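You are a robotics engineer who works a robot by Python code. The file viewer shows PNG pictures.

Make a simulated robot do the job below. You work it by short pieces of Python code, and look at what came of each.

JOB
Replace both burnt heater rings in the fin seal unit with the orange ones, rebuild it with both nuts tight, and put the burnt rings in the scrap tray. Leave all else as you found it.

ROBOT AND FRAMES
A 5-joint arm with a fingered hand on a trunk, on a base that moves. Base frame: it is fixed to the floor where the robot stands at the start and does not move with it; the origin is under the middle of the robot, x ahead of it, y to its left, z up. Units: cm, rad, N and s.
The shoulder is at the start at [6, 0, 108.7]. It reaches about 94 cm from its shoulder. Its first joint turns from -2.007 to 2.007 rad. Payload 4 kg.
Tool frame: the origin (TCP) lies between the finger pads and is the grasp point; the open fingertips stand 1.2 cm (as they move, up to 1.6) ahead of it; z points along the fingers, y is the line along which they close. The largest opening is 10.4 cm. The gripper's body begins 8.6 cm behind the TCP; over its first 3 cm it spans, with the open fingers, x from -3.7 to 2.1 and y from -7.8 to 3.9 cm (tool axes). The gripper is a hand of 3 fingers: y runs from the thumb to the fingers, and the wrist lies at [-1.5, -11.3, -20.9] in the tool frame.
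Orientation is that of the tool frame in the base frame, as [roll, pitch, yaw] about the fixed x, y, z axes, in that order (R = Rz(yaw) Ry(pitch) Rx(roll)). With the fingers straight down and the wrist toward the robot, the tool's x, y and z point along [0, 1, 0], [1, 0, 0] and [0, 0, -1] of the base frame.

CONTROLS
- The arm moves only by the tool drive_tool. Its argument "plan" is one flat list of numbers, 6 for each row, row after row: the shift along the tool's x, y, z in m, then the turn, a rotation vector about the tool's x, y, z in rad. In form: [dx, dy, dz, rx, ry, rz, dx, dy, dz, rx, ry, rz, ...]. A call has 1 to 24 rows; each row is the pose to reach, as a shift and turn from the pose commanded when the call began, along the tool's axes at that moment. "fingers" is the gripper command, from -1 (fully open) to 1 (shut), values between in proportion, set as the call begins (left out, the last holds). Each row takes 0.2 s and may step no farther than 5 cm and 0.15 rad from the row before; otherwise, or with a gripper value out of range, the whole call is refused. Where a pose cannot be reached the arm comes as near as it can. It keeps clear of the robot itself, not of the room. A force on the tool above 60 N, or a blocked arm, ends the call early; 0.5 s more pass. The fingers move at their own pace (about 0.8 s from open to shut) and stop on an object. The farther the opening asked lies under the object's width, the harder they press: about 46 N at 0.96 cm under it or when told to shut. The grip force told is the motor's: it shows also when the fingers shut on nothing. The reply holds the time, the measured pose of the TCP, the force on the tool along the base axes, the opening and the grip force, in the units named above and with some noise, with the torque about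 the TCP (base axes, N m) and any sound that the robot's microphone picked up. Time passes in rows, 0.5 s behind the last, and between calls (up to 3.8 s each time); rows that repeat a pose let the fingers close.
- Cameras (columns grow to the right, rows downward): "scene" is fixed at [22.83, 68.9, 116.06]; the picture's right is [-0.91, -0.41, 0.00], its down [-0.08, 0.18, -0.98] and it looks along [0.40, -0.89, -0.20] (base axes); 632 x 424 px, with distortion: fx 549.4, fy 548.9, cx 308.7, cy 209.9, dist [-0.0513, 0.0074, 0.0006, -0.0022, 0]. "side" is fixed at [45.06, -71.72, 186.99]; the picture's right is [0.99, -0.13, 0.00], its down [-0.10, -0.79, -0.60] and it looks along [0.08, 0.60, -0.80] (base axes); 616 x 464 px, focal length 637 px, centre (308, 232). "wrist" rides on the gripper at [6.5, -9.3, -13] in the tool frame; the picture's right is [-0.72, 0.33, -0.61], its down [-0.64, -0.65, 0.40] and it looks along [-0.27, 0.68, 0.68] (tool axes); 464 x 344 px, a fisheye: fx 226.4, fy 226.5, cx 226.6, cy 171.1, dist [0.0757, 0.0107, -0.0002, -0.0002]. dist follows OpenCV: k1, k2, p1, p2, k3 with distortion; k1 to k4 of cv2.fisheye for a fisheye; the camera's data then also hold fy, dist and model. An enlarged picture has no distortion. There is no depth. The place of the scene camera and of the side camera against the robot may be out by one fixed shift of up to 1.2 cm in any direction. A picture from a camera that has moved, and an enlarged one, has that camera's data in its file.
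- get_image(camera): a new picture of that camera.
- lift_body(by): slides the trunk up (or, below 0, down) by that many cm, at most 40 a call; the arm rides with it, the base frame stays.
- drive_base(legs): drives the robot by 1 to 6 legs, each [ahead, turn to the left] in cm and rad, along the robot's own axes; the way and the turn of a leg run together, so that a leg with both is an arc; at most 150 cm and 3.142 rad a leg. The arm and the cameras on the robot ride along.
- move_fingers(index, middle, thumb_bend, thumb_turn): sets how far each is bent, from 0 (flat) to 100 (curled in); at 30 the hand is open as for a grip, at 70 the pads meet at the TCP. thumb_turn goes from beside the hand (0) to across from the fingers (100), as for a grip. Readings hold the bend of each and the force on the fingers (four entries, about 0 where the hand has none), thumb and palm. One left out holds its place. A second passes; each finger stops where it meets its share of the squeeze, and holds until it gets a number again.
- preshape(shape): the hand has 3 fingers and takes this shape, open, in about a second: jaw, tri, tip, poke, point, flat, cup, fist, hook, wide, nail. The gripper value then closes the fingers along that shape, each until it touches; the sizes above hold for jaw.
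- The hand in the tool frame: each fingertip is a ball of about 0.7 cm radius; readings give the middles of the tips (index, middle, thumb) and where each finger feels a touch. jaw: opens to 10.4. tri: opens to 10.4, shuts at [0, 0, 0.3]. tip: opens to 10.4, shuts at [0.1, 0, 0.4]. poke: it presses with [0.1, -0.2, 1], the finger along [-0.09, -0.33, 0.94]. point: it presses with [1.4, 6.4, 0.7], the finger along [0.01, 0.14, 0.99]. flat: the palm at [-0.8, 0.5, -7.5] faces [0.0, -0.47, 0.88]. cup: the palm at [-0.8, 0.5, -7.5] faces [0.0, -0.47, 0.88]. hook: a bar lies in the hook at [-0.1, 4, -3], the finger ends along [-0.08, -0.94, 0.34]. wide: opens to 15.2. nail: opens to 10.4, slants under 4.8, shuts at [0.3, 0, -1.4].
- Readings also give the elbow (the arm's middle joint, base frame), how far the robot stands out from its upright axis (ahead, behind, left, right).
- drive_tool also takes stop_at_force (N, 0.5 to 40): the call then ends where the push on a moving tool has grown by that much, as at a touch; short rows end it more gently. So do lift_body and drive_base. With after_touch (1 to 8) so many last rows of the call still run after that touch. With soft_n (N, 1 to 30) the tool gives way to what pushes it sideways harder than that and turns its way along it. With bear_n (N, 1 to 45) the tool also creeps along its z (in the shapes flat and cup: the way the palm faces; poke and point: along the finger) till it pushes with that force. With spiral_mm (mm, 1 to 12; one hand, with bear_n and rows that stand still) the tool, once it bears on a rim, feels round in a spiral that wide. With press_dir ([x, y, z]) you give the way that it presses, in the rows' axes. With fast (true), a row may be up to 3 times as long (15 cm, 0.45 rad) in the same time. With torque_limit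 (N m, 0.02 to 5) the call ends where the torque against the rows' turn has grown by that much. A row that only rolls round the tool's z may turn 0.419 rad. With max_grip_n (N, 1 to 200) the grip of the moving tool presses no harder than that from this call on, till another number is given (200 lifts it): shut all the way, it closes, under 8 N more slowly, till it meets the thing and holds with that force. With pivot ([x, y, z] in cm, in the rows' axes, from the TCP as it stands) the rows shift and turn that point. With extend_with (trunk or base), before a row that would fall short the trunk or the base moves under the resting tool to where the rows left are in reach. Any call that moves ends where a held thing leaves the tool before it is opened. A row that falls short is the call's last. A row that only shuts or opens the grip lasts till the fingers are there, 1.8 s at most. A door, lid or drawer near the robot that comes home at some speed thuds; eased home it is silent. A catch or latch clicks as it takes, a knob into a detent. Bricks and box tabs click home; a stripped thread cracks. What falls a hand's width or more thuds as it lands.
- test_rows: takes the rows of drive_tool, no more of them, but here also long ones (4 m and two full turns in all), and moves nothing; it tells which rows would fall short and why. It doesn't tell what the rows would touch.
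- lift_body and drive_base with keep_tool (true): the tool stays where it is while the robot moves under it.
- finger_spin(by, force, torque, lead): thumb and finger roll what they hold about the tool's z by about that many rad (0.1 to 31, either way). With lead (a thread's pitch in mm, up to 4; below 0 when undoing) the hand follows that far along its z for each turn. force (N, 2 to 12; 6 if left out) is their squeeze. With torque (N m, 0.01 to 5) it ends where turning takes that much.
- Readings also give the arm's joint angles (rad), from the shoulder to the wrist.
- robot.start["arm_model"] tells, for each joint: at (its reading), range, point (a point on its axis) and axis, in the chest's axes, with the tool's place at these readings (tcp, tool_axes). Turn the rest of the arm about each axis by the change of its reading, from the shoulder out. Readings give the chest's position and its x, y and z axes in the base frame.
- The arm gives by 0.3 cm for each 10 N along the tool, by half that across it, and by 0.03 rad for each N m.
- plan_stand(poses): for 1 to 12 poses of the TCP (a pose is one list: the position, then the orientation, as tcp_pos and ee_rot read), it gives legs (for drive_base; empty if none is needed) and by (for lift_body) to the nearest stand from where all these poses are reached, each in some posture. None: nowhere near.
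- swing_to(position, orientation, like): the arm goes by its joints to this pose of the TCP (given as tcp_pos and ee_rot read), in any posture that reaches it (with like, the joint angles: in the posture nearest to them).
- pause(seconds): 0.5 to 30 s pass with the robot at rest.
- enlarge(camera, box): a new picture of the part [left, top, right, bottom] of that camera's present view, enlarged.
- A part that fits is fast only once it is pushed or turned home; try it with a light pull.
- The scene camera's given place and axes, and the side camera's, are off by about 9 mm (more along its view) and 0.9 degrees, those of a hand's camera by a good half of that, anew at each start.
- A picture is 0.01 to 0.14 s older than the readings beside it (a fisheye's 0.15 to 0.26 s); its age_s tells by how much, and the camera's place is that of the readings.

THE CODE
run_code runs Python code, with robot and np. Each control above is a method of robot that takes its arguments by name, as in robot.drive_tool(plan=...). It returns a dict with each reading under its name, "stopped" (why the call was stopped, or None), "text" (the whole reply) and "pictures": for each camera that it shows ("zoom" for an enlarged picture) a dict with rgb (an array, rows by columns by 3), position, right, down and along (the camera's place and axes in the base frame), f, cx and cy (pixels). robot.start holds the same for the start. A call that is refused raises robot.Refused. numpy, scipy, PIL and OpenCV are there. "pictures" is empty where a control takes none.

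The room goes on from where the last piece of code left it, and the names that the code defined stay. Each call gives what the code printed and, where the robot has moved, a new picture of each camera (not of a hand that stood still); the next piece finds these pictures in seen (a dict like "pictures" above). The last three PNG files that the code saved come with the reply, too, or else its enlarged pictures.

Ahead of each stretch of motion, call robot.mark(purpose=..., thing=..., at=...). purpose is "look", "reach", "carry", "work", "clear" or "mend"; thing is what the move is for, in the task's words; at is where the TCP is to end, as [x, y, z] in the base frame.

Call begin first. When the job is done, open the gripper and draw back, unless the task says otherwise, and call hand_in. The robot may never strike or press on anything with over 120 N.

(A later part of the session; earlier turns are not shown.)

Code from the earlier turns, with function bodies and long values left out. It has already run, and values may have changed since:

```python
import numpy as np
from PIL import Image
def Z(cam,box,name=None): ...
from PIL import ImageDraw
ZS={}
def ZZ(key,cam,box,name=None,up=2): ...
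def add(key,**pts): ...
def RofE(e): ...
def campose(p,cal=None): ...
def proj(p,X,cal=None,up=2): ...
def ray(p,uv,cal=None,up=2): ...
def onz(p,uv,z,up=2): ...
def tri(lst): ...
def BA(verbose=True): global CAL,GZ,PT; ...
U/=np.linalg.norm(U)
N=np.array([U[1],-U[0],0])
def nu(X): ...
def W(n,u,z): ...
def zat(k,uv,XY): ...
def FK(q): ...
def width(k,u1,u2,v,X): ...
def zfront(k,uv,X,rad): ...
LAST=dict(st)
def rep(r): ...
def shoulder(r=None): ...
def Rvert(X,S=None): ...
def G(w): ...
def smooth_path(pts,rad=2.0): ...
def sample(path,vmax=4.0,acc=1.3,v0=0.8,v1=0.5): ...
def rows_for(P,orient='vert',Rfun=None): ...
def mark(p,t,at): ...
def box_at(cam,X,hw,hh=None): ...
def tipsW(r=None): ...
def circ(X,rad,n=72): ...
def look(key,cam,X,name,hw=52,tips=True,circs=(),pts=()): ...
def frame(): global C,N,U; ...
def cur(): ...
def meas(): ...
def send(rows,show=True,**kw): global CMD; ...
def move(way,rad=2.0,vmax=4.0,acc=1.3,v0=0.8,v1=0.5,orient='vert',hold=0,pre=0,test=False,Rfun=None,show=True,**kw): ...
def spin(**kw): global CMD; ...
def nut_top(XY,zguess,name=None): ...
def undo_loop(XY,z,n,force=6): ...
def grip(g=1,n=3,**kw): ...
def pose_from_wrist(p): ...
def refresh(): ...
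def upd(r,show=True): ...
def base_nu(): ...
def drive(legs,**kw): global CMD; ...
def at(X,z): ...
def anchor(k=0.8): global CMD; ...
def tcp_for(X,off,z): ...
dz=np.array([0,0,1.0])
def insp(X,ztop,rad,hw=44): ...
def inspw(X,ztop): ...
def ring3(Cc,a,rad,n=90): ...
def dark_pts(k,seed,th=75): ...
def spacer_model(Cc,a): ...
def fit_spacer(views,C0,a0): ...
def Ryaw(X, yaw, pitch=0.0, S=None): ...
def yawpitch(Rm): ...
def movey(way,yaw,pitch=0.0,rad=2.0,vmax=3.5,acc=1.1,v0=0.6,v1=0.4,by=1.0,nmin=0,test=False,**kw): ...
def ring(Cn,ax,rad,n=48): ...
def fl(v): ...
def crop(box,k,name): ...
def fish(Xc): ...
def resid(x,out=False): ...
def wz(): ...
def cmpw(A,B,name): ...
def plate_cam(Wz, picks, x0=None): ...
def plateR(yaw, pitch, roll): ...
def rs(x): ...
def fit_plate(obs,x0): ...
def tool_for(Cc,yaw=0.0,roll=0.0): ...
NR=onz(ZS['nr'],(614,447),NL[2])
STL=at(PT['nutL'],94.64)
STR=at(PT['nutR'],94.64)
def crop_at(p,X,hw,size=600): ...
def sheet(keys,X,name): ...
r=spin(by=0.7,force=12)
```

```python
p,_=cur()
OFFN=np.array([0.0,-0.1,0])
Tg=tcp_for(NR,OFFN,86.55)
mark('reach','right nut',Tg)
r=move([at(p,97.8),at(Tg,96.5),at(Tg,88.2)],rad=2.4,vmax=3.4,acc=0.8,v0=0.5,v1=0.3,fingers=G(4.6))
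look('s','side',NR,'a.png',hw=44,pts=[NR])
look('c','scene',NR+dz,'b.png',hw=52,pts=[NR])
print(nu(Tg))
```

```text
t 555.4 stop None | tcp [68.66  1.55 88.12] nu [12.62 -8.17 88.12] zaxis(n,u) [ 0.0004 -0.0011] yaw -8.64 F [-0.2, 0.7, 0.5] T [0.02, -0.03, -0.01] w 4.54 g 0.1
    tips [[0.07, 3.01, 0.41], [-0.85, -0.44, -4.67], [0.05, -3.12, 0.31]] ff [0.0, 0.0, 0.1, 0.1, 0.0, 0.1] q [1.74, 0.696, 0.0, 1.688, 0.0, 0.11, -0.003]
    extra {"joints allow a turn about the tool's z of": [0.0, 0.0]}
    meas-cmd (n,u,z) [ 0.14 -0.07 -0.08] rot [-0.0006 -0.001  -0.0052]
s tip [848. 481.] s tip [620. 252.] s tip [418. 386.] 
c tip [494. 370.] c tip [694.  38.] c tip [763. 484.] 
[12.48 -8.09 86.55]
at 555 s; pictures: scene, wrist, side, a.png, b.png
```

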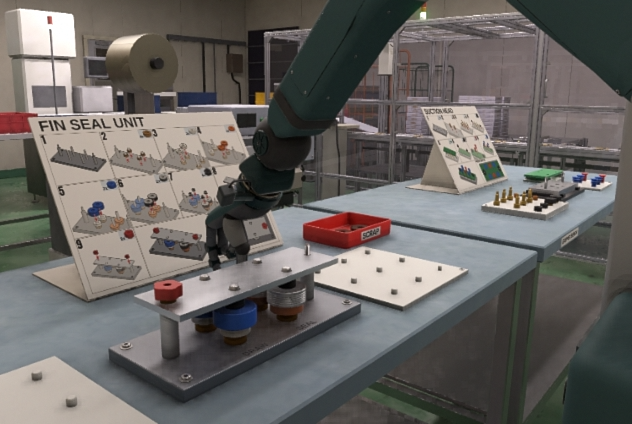

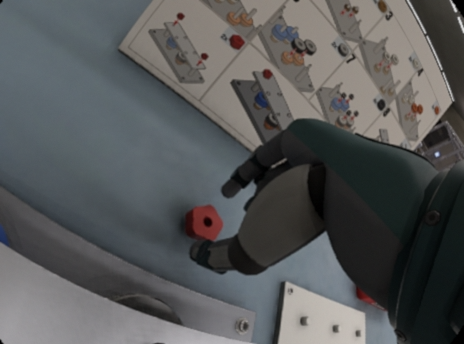

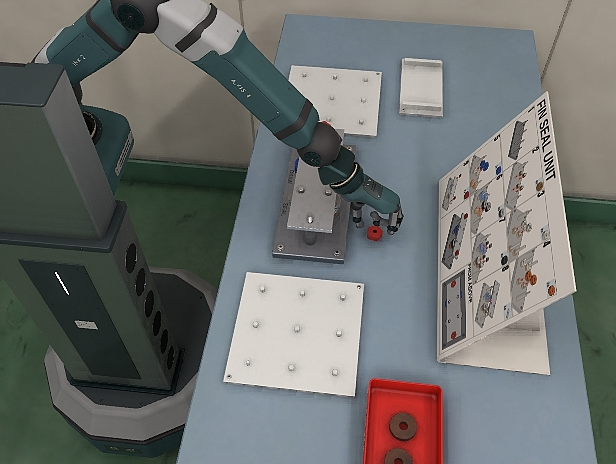

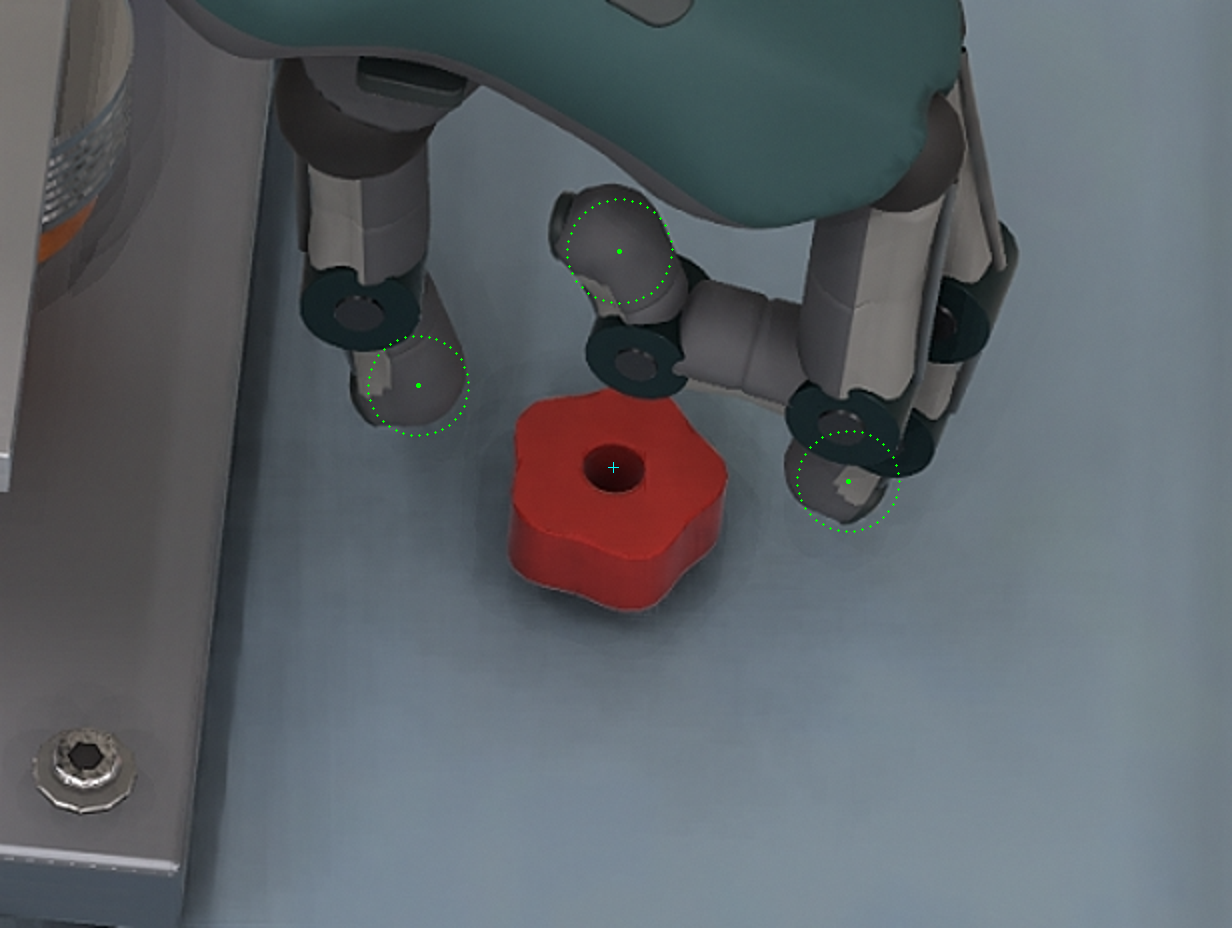

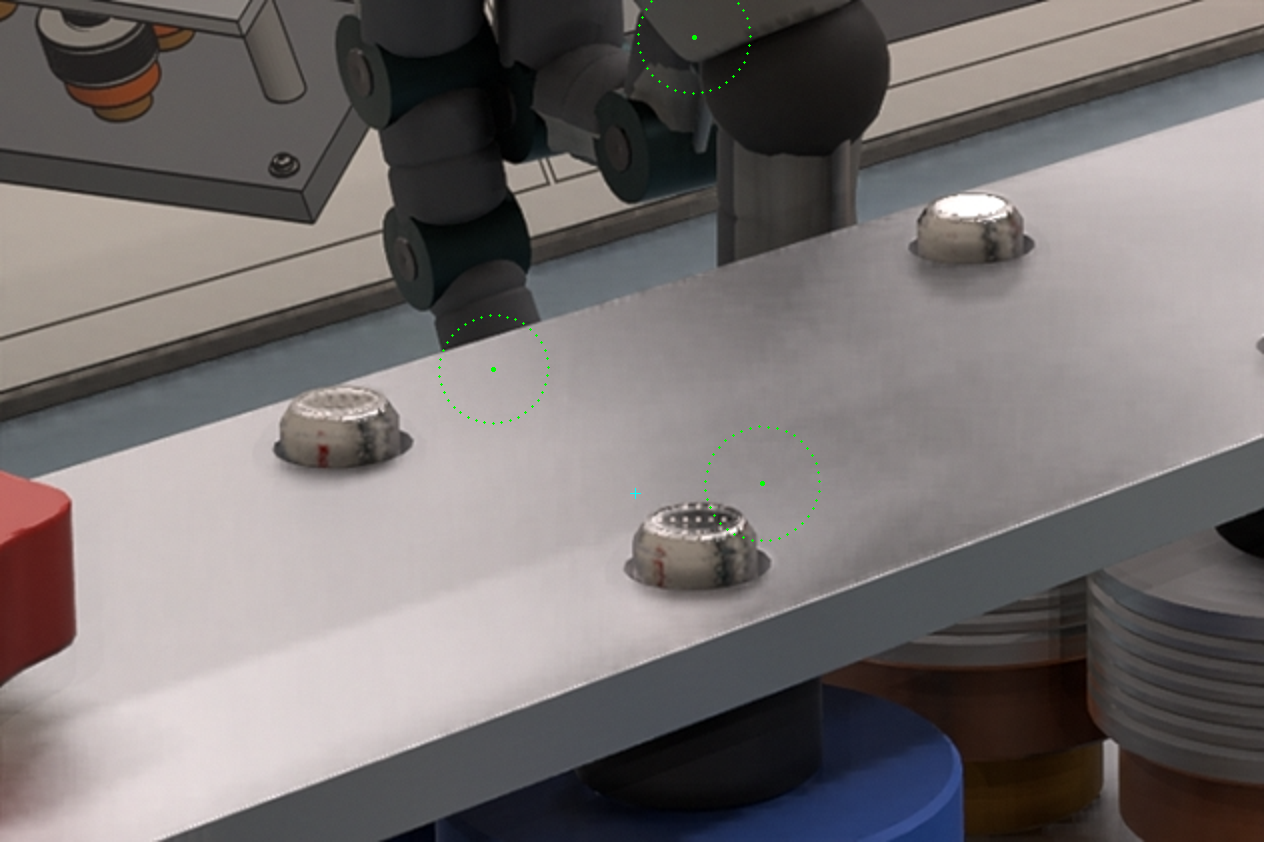

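```python
mark('reach','right nut',Tg)
r=move([Tg],vmax=0.6,acc=0.2,v0=0.35,v1=0.2,fingers=G(4.0),stop_at_force=4)
r=grip(1,3,max_grip_n=9)
tc=LAST.get('touch'); print(tc)
look('s0','side',NR,'c.png',hw=44,pts=[NR])
if tc[0] is not None and tc[2] is not None and 2.0<LAST['gripper_width']<3.2 and abs(tc[0][0])<0.5:
    p,Rc=cur()
    OFFN=Rc.T@(NR-p); print(OFFN.round(2))
    H=tcp_for(STR,OFFN,96.6)
    mark('carry','right nut',H)
    r=move([at(p,97.6),at(H,97.8)+1.0*N,H],rad=3.0,vmax=2.8,acc=0.55,v0=0.3,v1=0.25)
    p,Rc=cur(); Xt=p+Rc@OFFN; print(nu(Xt))
    look('s','side',at(STR,96),'a.png',hw=44,tips=False,pts=[at(STR,Xt[2])])
    look('c','scene',at(STR,95.5),'b.png',hw=44,tips=False,pts=[at(STR,Xt[2]),at(STR,Xt[2]-1.9)])
```

```text
t 556.6 stop None | tcp [68.72  1.68 86.65] nu [12.64 -8.03 86.65] zaxis(n,u) [ 0.0001 -0.0031] yaw -8.64 F [0.6, -0.4, 0.4] T [-0.02, 0.0, 0.01] w 3.81 g 0.0
    tips [[-0.07, 2.72, 0.48], [-0.85, -0.44, -4.67], [-0.05, -2.8, 0.34]] ff [0.1, 0.0, 0.0, 0.1, 0.1, 0.0] q [1.74, 0.73, 0.0, 1.684, 0.0, 0.08, -0.005]
    extra {"joints allow a turn about the tool's z of": [0.0, 0.0]}
    meas-cmd (n,u,z) [0.17 0.07 0.1 ] rot [-0.0006 -0.003  -0.0052]
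t 558.4 stop None | tcp [68.72  1.67 86.65] nu [12.65 -8.04 86.65] zaxis(n,u) [ 0.0001 -0.0031] yaw -8.64 F [-0.3, -0.5, -0.4] T [0.04, 0.0, -0.03] w 2.54 g 9.0
    tips [[0.1, 1.88, 0.4], [-0.98, -0.34, -5.54], [0.06, -2.16, 0.25]] ff [8.0, 0.0, 0.1, 0.0, 8.1, 0.0] q [1.74, 0.728, 0.0, 1.684, 0.0, 0.08, -0.005]
    extra {'mean force': [0.03, 0.13, 0.1], 'touch': [[0.06, 1.34, 0.36], None, [0.03, -1.49, 0.3]], "joints allow a turn about the tool's z of": [0.0, 0.0]}
    meas-cmd (n,u,z) [0.17 0.06 0.1 ] rot [-0.0006 -0.003  -0.0052]
[[0.06, 1.34, 0.36], None, [0.03, -1.49, 0.3]]
s0 tip [762. 518.] s0 tip [624. 280.] s0 tip [481. 454.] 
[-0.   -0.1  -0.35]
t 561.5 stop None | tcp [55.63  1.3  96.71] nu [  0.11 -11.82  96.71] zaxis(n,u) [ 0.002  -0.0026] yaw -15.05 F [-0.9, 0.3, -0.1] T [0.04, -0.01, 0.01] w 2.47 g 9.0
    tips [[0.1, 1.88, 0.4], [-0.93, -0.18, -5.94], [0.06, -2.16, 0.25]] ff [8.2, 0.1, 0.1, 0.0, 8.1, 0.1] q [1.85, 0.274, 0.0, 2.094, 0.0, 0.124, -0.002]
    extra {'touch': [[0.06, 1.39, 0.42], None, [-0.04, -1.45, 0.34]], "joints allow a turn about the tool's z of": [0.0, 0.0]}
    meas-cmd (n,u,z) [ 0.01 -0.    0.11] rot [-0.0026 -0.002  -0.002 ]
[ -0.   -11.79  96.95]
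at 561 s; pictures: scene, wrist, side, c.png, a.png, b.png
```

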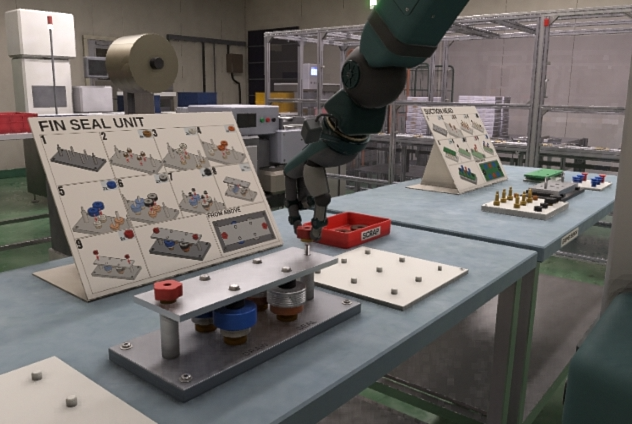

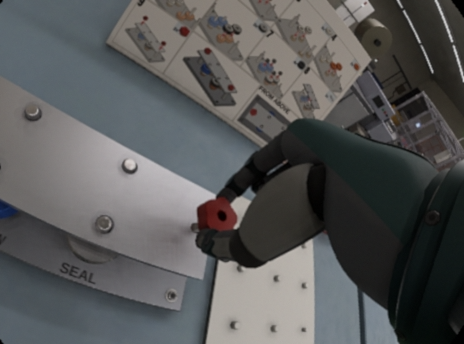

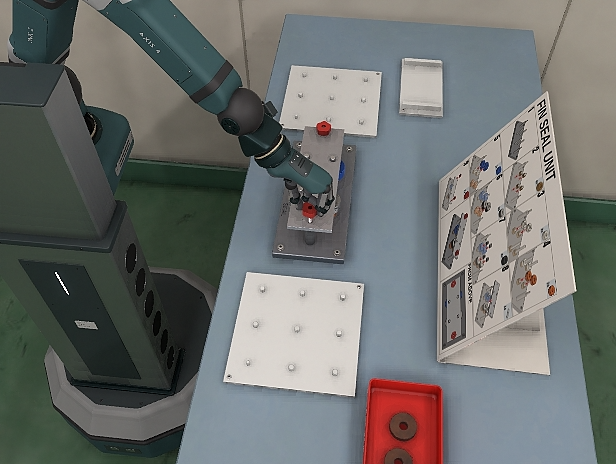

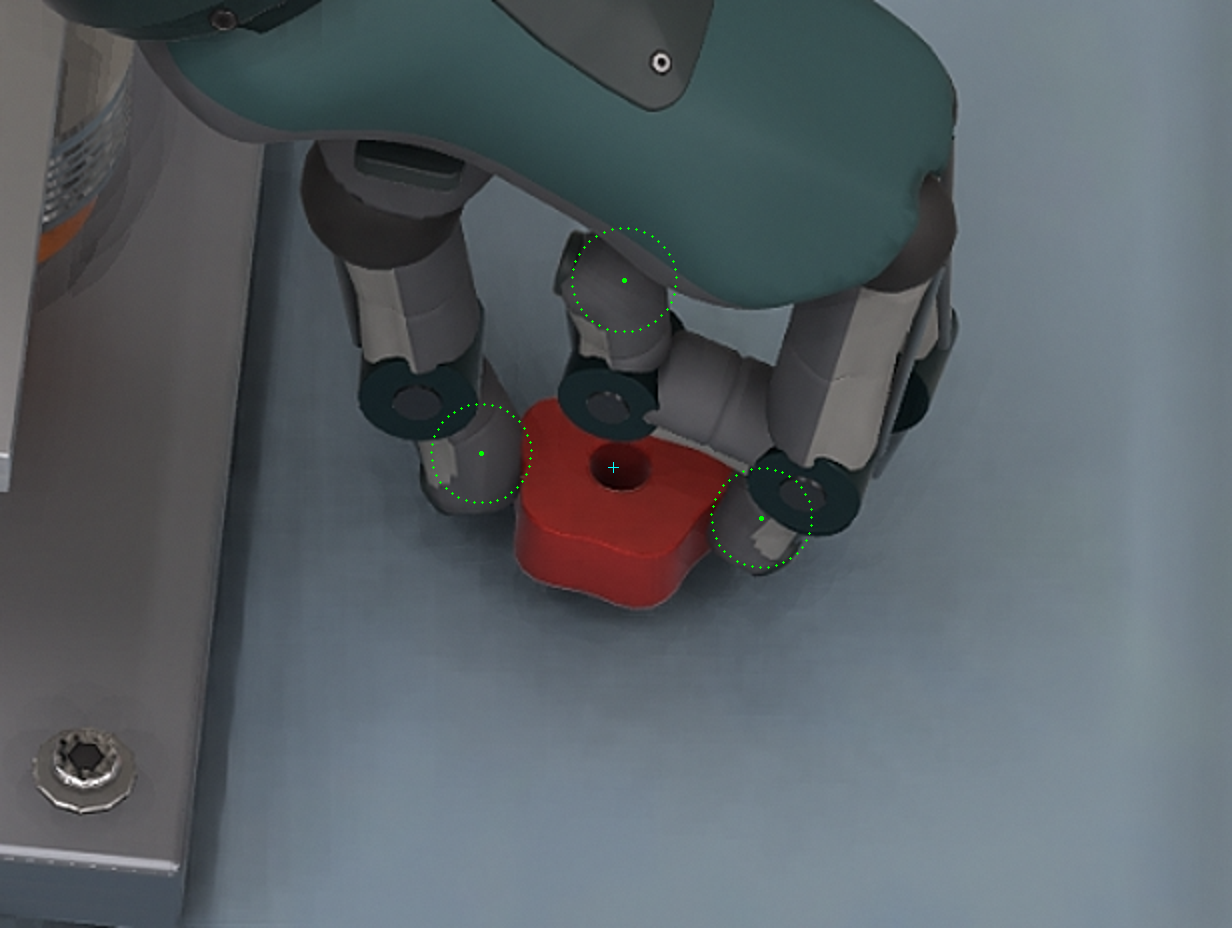

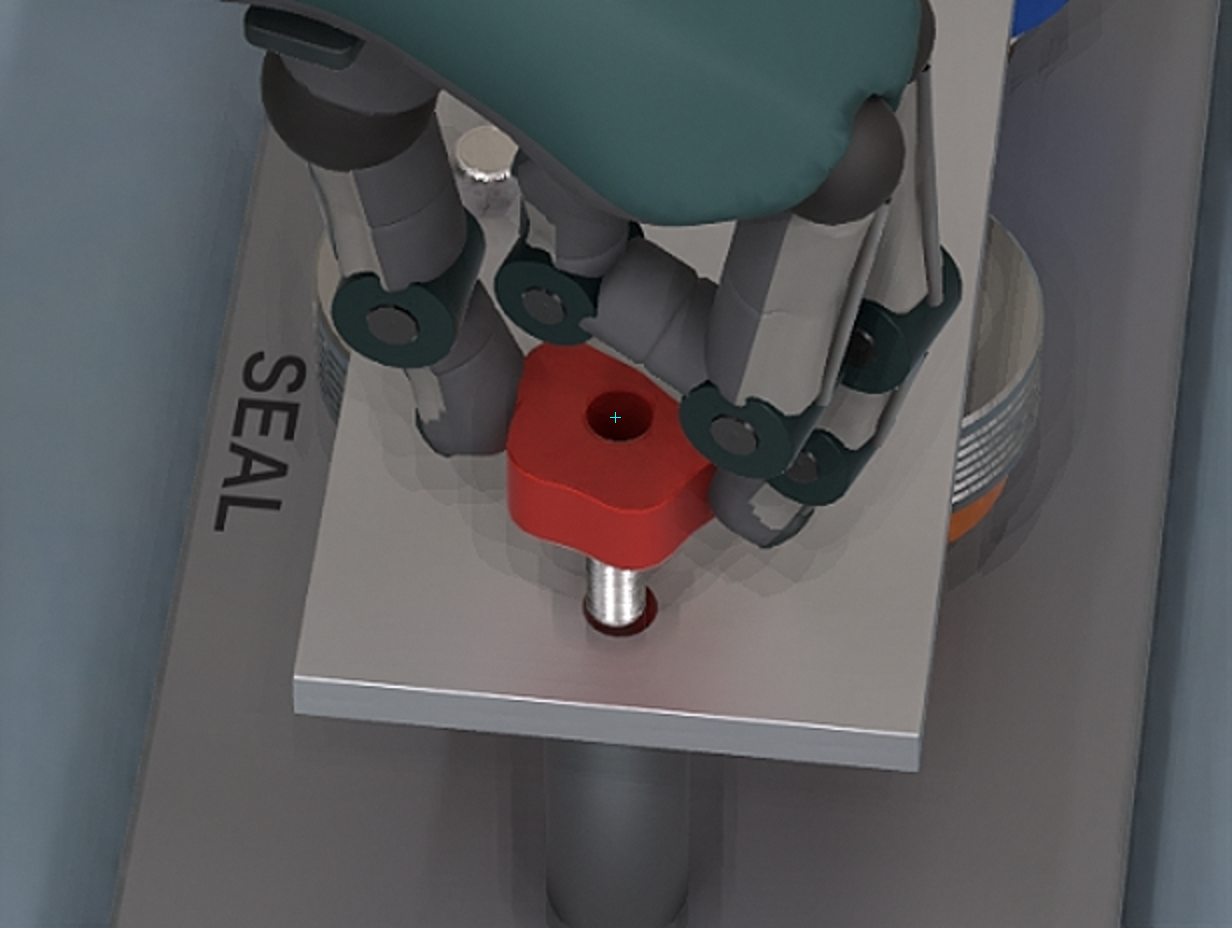

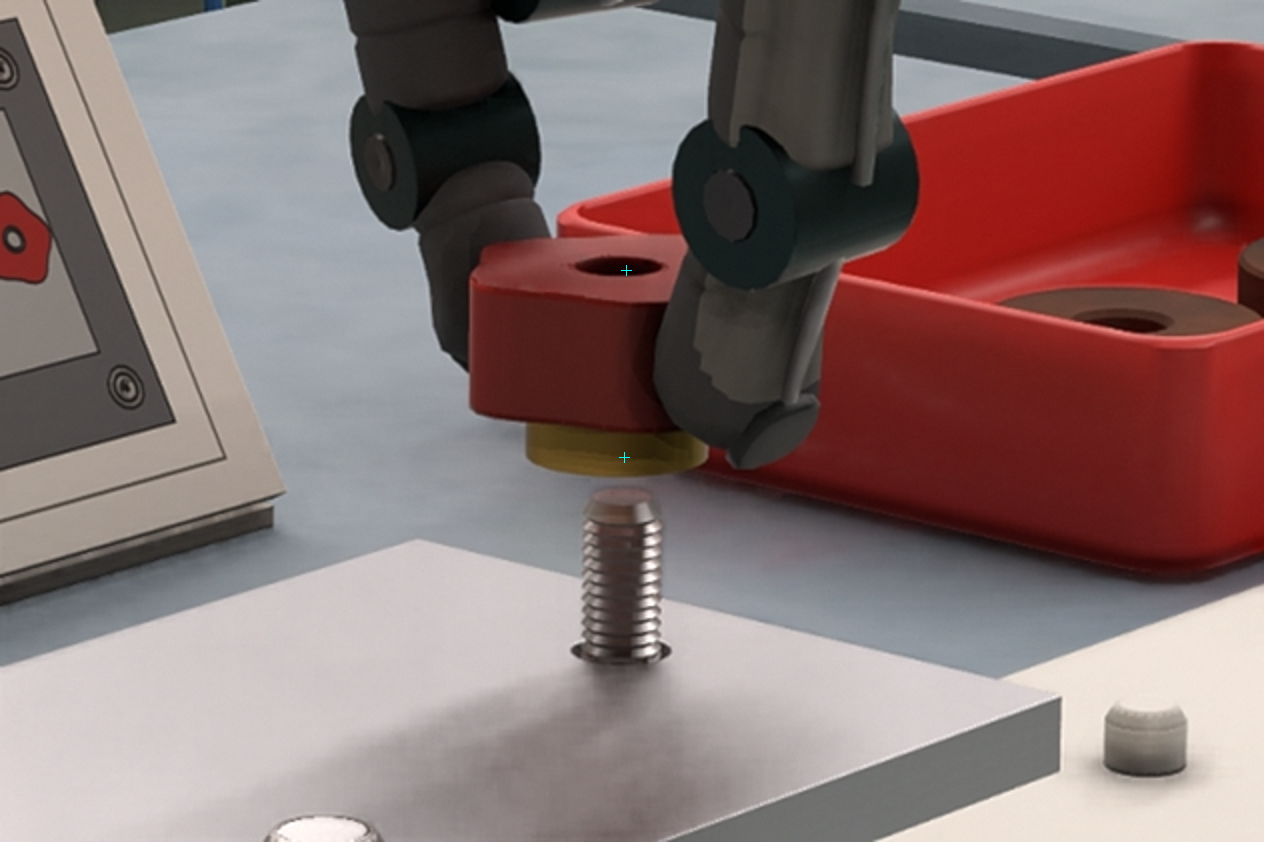

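```python
Xt,e=tri([('s',(619.5,415.5)),('c',(619,266))]); print(nu(Xt),e)
d=at(STR,Xt[2])-Xt; print('d',d@N,d@U)
assert np.linalg.norm(d)<0.5
p,_=cur(); depth=Xt[2]-95.45+0.05
mark('carry','right nut',p+d-depth*dz)
r=move([p+d-0.1*dz,p+d-depth*dz],rad=0.08,vmax=0.25,acc=0.05,v0=0.12,v1=0.12,orient='keep',stop_at_force=4)
print(depth,nut_top(STR,95.45))
look('s','side',at(STR,95),'a.png',hw=44,pts=[at(STR,95.45)])
look('c','scene',at(STR,95.0),'b.png',hw=44,pts=[at(STR,95.45),at(STR,95.45-1.9)])
```

```text
[  0.06 -11.77  96.99] [array([ 0.6, -0.4]), array([1. , 0.4])]
d -0.06209942389804767 -0.024040253883898067
t 563.4 stop None | tcp [55.65  1.32 95.09] nu [  0.12 -11.8   95.09] zaxis(n,u) [ 0.002  -0.0026] yaw -15.05 F [-0.1, 1.1, 1.4] T [0.01, 0.04, 0.0] w 2.29 g 9.5
    tips [[0.06, 1.83, 0.42], [-0.93, -0.18, -5.94], [0.09, -2.11, 0.37]] ff [8.1, 0.0, 0.1, 0.1, 9.0, 0.1] q [1.85, 0.304, 0.0, 2.107, 0.0, 0.08, -0.003]
    extra {'touch': [[0.11, 1.49, 0.44], None, [-0.01, -1.42, 0.36]], "joints allow a turn about the tool's z of": [0.0, 0.0]}
    meas-cmd (n,u,z) [0.09 0.05 0.08] rot [-0.0026 -0.002  -0.0027]
1.5891049882443469 (95.449, 0.005)
s tip [754. 516.] s tip [582. 215.] s tip [482. 427.] 
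c tip [520. 409.] c tip [ 724. -190.] c tip [746. 496.]
at 563 s; pictures: scene, wrist, side, a.png, b.png
```

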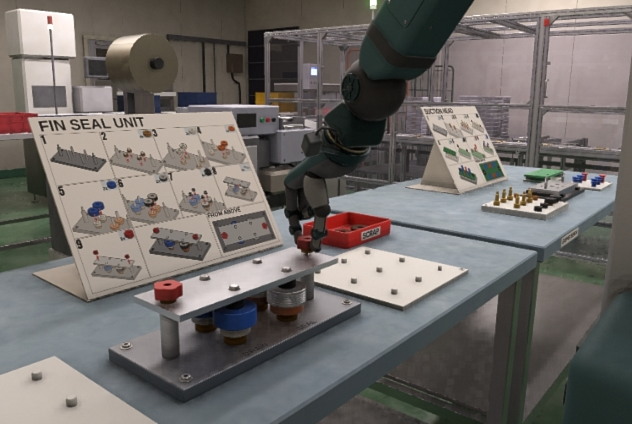

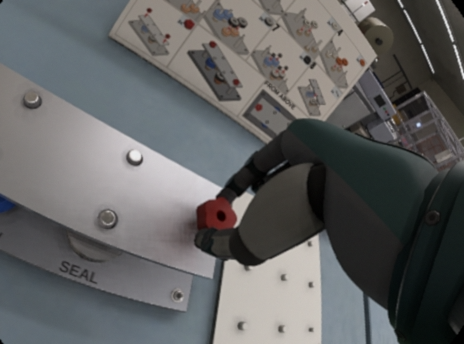

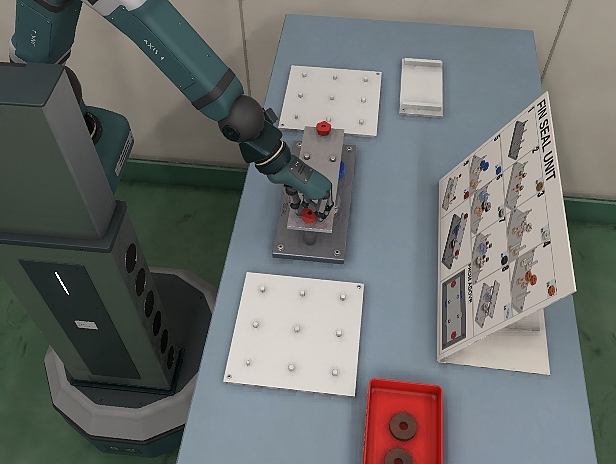

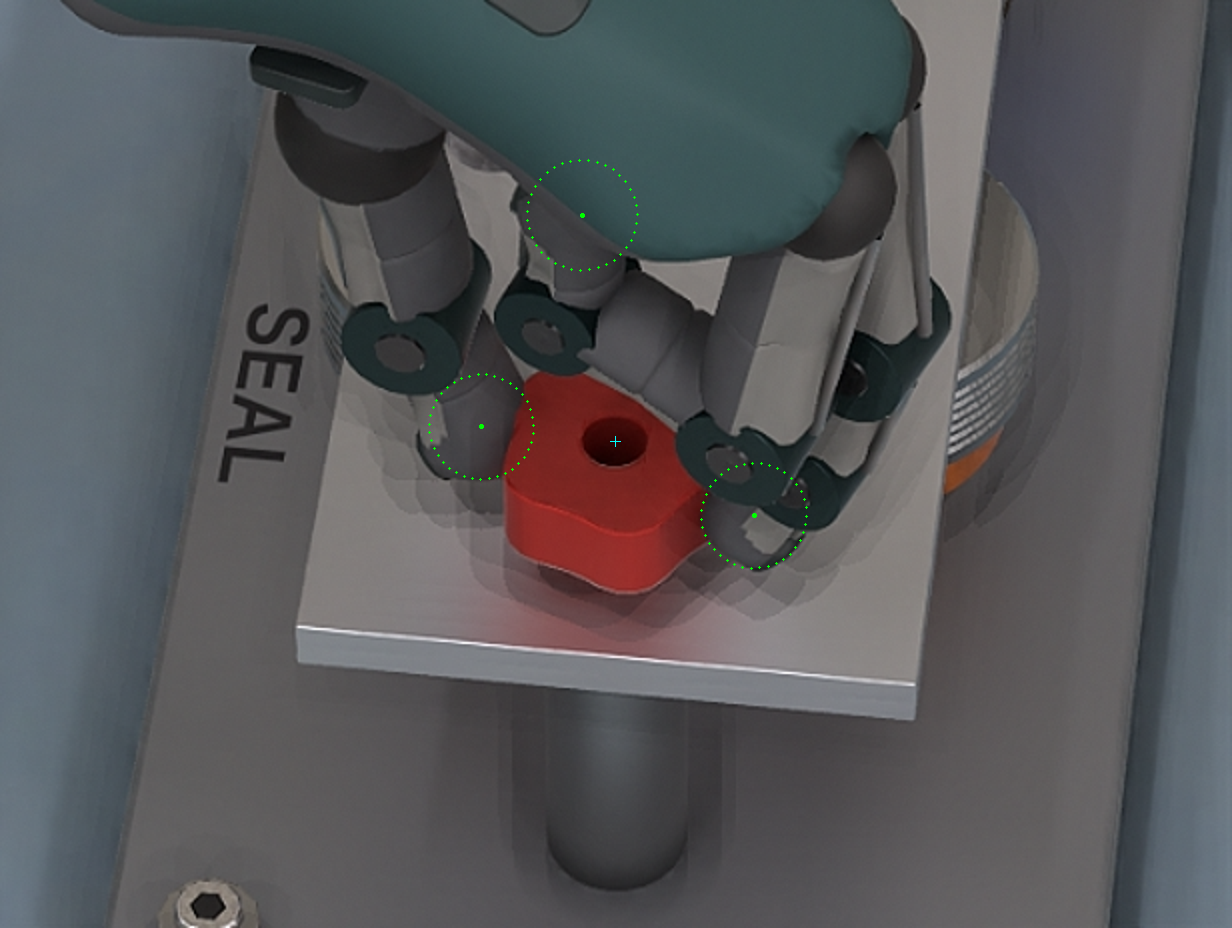

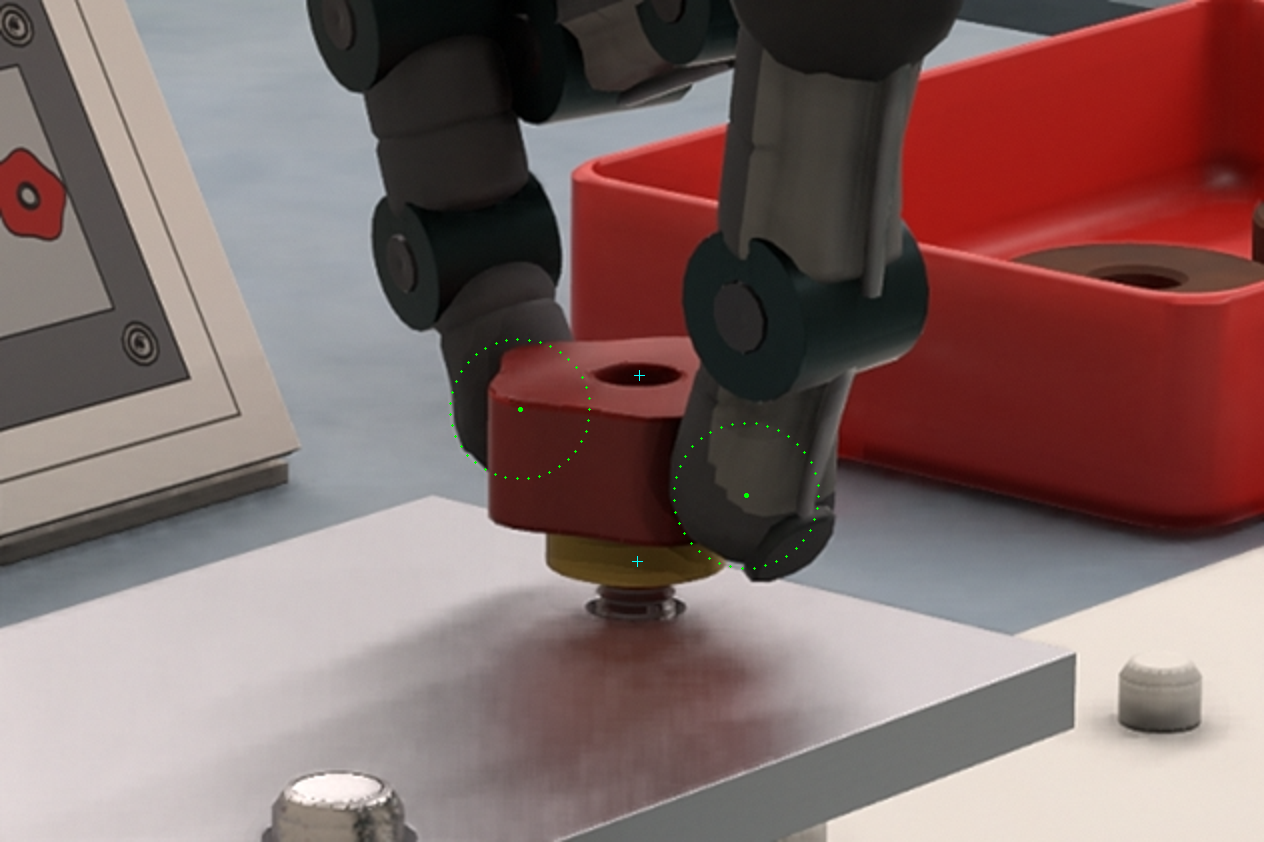

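```python
mark('work','right nut',cur()[0]-0.2*dz)
r=spin(by=6.3,force=7)
h1=nut_top(STR,95.28); print(h1)
if h1 and h1[0]<95.38 and not r['stopped']:
    p,_=cur()
    r=move([p-0.2*dz],vmax=0.2,acc=0.1,v0=0.1,v1=0.1,orient='keep',max_grip_n=200)
    r=spin(by=6.3,force=8)
    print(nut_top(STR,95.1))
look('s','side',at(STR,95),'a.png',hw=44,pts=[at(STR,95.1)])
look('c','scene',at(STR,95.0),'b.png',hw=44,pts=[at(STR,95.1)])
```

```text
t 583.9 stop None | tcp [55.66  1.35 95.11] nu [  0.13 -11.77  95.11] zaxis(n,u) [ 0.002  -0.0026] yaw -15.05 F [0.2, -0.3, 1.3] T [-0.01, -0.02, 0.01] w 2.57 g 0.1
    tips [[0.89, 2.15, 0.41], [-0.9, -0.31, -5.21], [-0.74, -2.21, 0.4]] ff [0.1, 0.0, 0.0, 0.0, 0.1, 0.1] q [1.85, 0.307, 0.0, 2.107, 0.0, 0.08, -0.002]
    extra {'fingers rolled': 6.336, 'strokes': 10}
(95.29, 0.008)
t 584.5 stop None | tcp [55.66  1.26 94.97] nu [  0.15 -11.85  94.97] zaxis(n,u) [ 0.002  -0.0026] yaw -15.05 F [1.4, 0.1, 0.0] T [-0.01, 0.01, 0.02] w 3.08 g 0.1
    tips [[-0.03, 2.4, 0.53], [-0.87, -0.42, -4.77], [-0.06, -2.49, 0.35]] ff [0.0, 0.1, 0.0, 0.0, 0.1, 0.0] q [1.85, 0.309, 0.0, 2.107, 0.0, 0.077, -0.002]
    extra {"joints allow a turn about the tool's z of": [0.0, 0.0]}
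    meas-cmd (n,u,z) [ 0.12 -0.01  0.16] rot [-0.0026 -0.002  -0.0027]
t 607.3 stop None | tcp [55.62  1.29 94.95] nu [  0.1  -11.83  94.95] zaxis(n,u) [ 0.002  -0.0026] yaw -15.05 F [0.0, -0.3, 0.0] T [-0.01, 0.03, 0.04] w 2.74 g 0.1
    tips [[0.93, 2.11, 0.43], [-0.9, -0.34, -5.11], [-0.82, -2.34, 0.43]] ff [0.1, 0.0, 0.1, 0.0, 0.1, 0.0] q [1.85, 0.309, 0.0, 2.108, 0.0, 0.075, -0.002]
    extra {'mean force': [-0.34, 0.0, 0.02], 'fingers rolled': 6.388, 'strokes': 10}
(95.122, 0.004)
s tip [795. 483.] s tip [570. 261.] s tip [438. 482.] 
c tip [437. 430.] c tip [734. -89.] c tip [840. 507.]
at 607 s; pictures: scene, wrist, side, a.png, b.png
```

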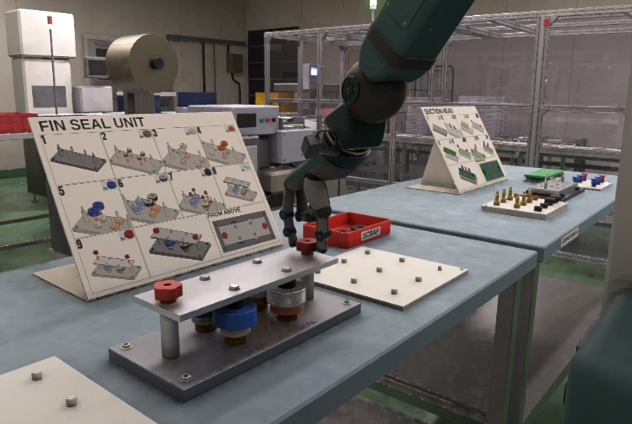

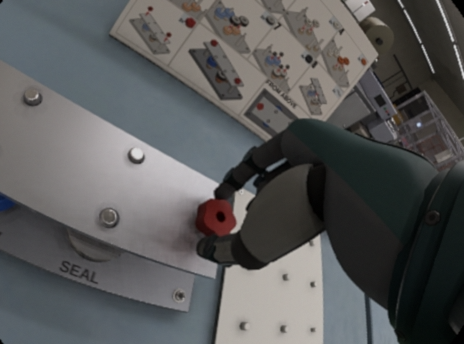

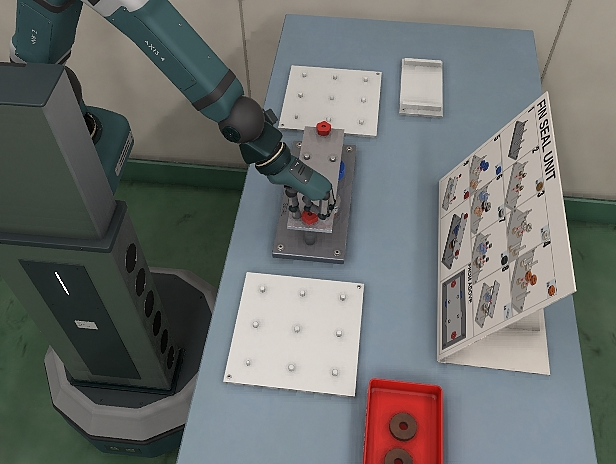

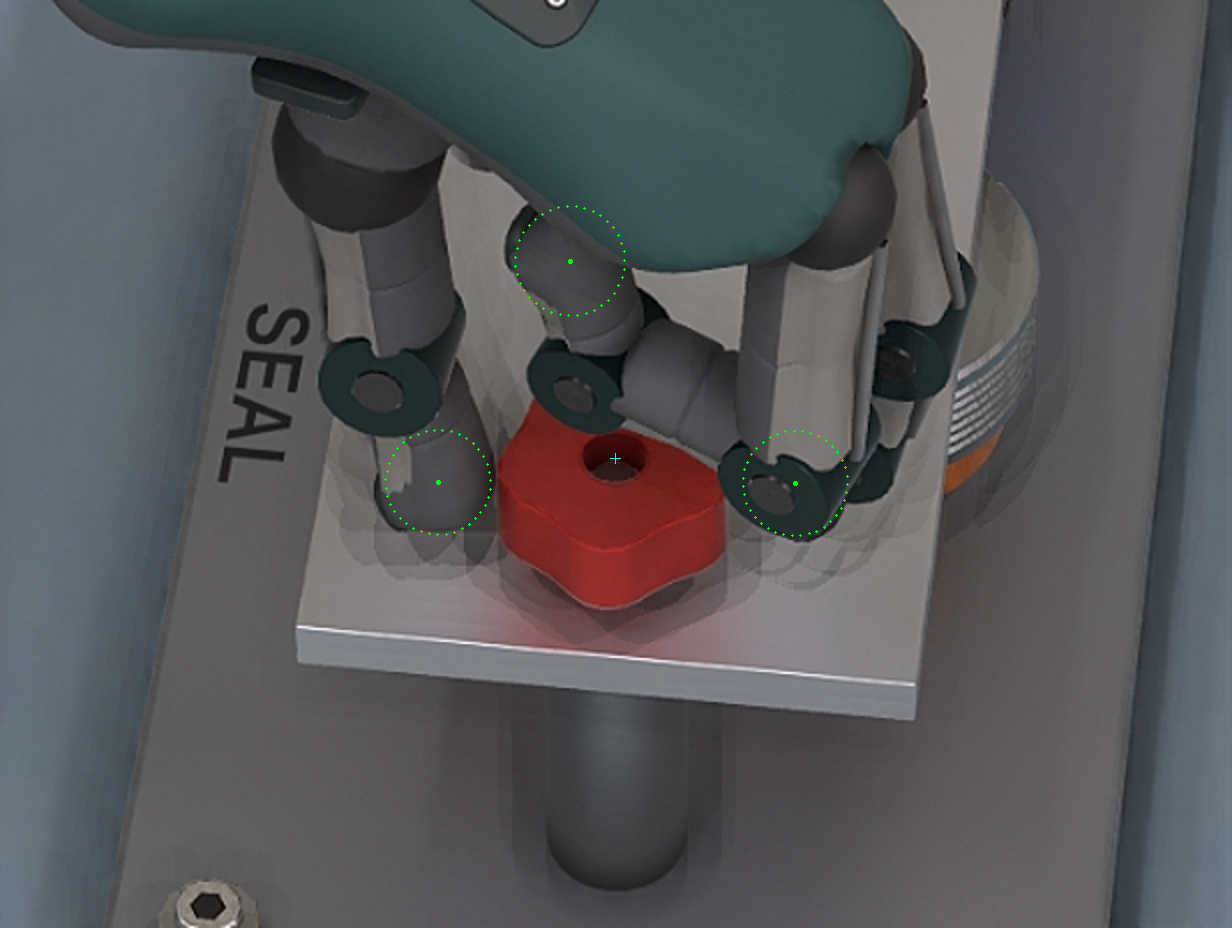

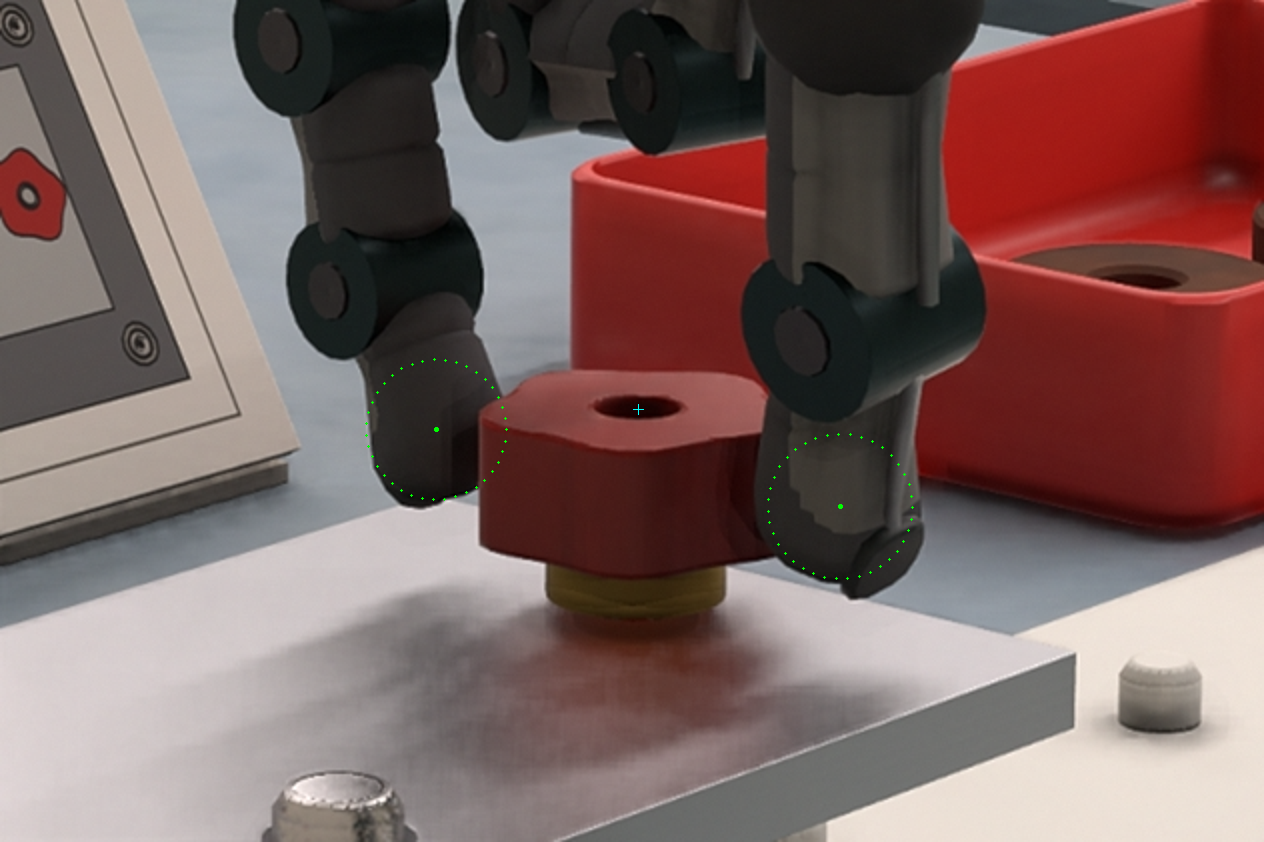

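```python
mark('work','right nut',cur()[0])
r=spin(by=9.0,force=12)
print(r['text'].split('chest axes')[1])
print(nut_top(STR,94.95))
look('s','side',at(STR,95),'a.png',hw=44,tips=False)
look('c','scene',at(STR,95.0),'b.png',hw=44,tips=False)
sheet([['c2','h8c','c'],['s2','h8s','s']],at(STR,94.95),'c.png')
```

```text
t 633.8 stop it turns too hard, or the strokes slip, at about 0.28 N m | tcp [55.63  1.28 94.95] nu [  0.12 -11.84  94.95] zaxis(n,u) [ 0.002  -0.0026] yaw -15.05 F [-0.3, 0.4, 0.7] T [-0.03, 0.03, 0.01] w 3.43 g 0.0
    tips [[-0.01, 2.36, 0.38], [-0.82, -0.32, -5.12], [-0.06, -2.54, 0.25]] ff [0.1, 0.0, 0.0, 0.0, 0.1, 0.0] q [1.85, 0.309, 0.0, 2.108, 0.0, 0.075, -0.002]
    extra {'mean force': [-1.08, 0.5, 0.06], 'fingers rolled': 7.889, 'strokes': 12}
: [[0.2479, 0.9688, 0.0], [-0.9688, 0.2479, 0.0001], [0.0001, 0.0, 1.0]]
fingers rolled: 7.889
strokes: 12
stopped: it turns too hard, or the strokes slip, at about 0.28 N m
(94.946, 0.011)
at 634 s; pictures: scene, wrist, side, a.png, b.png, c.png
```

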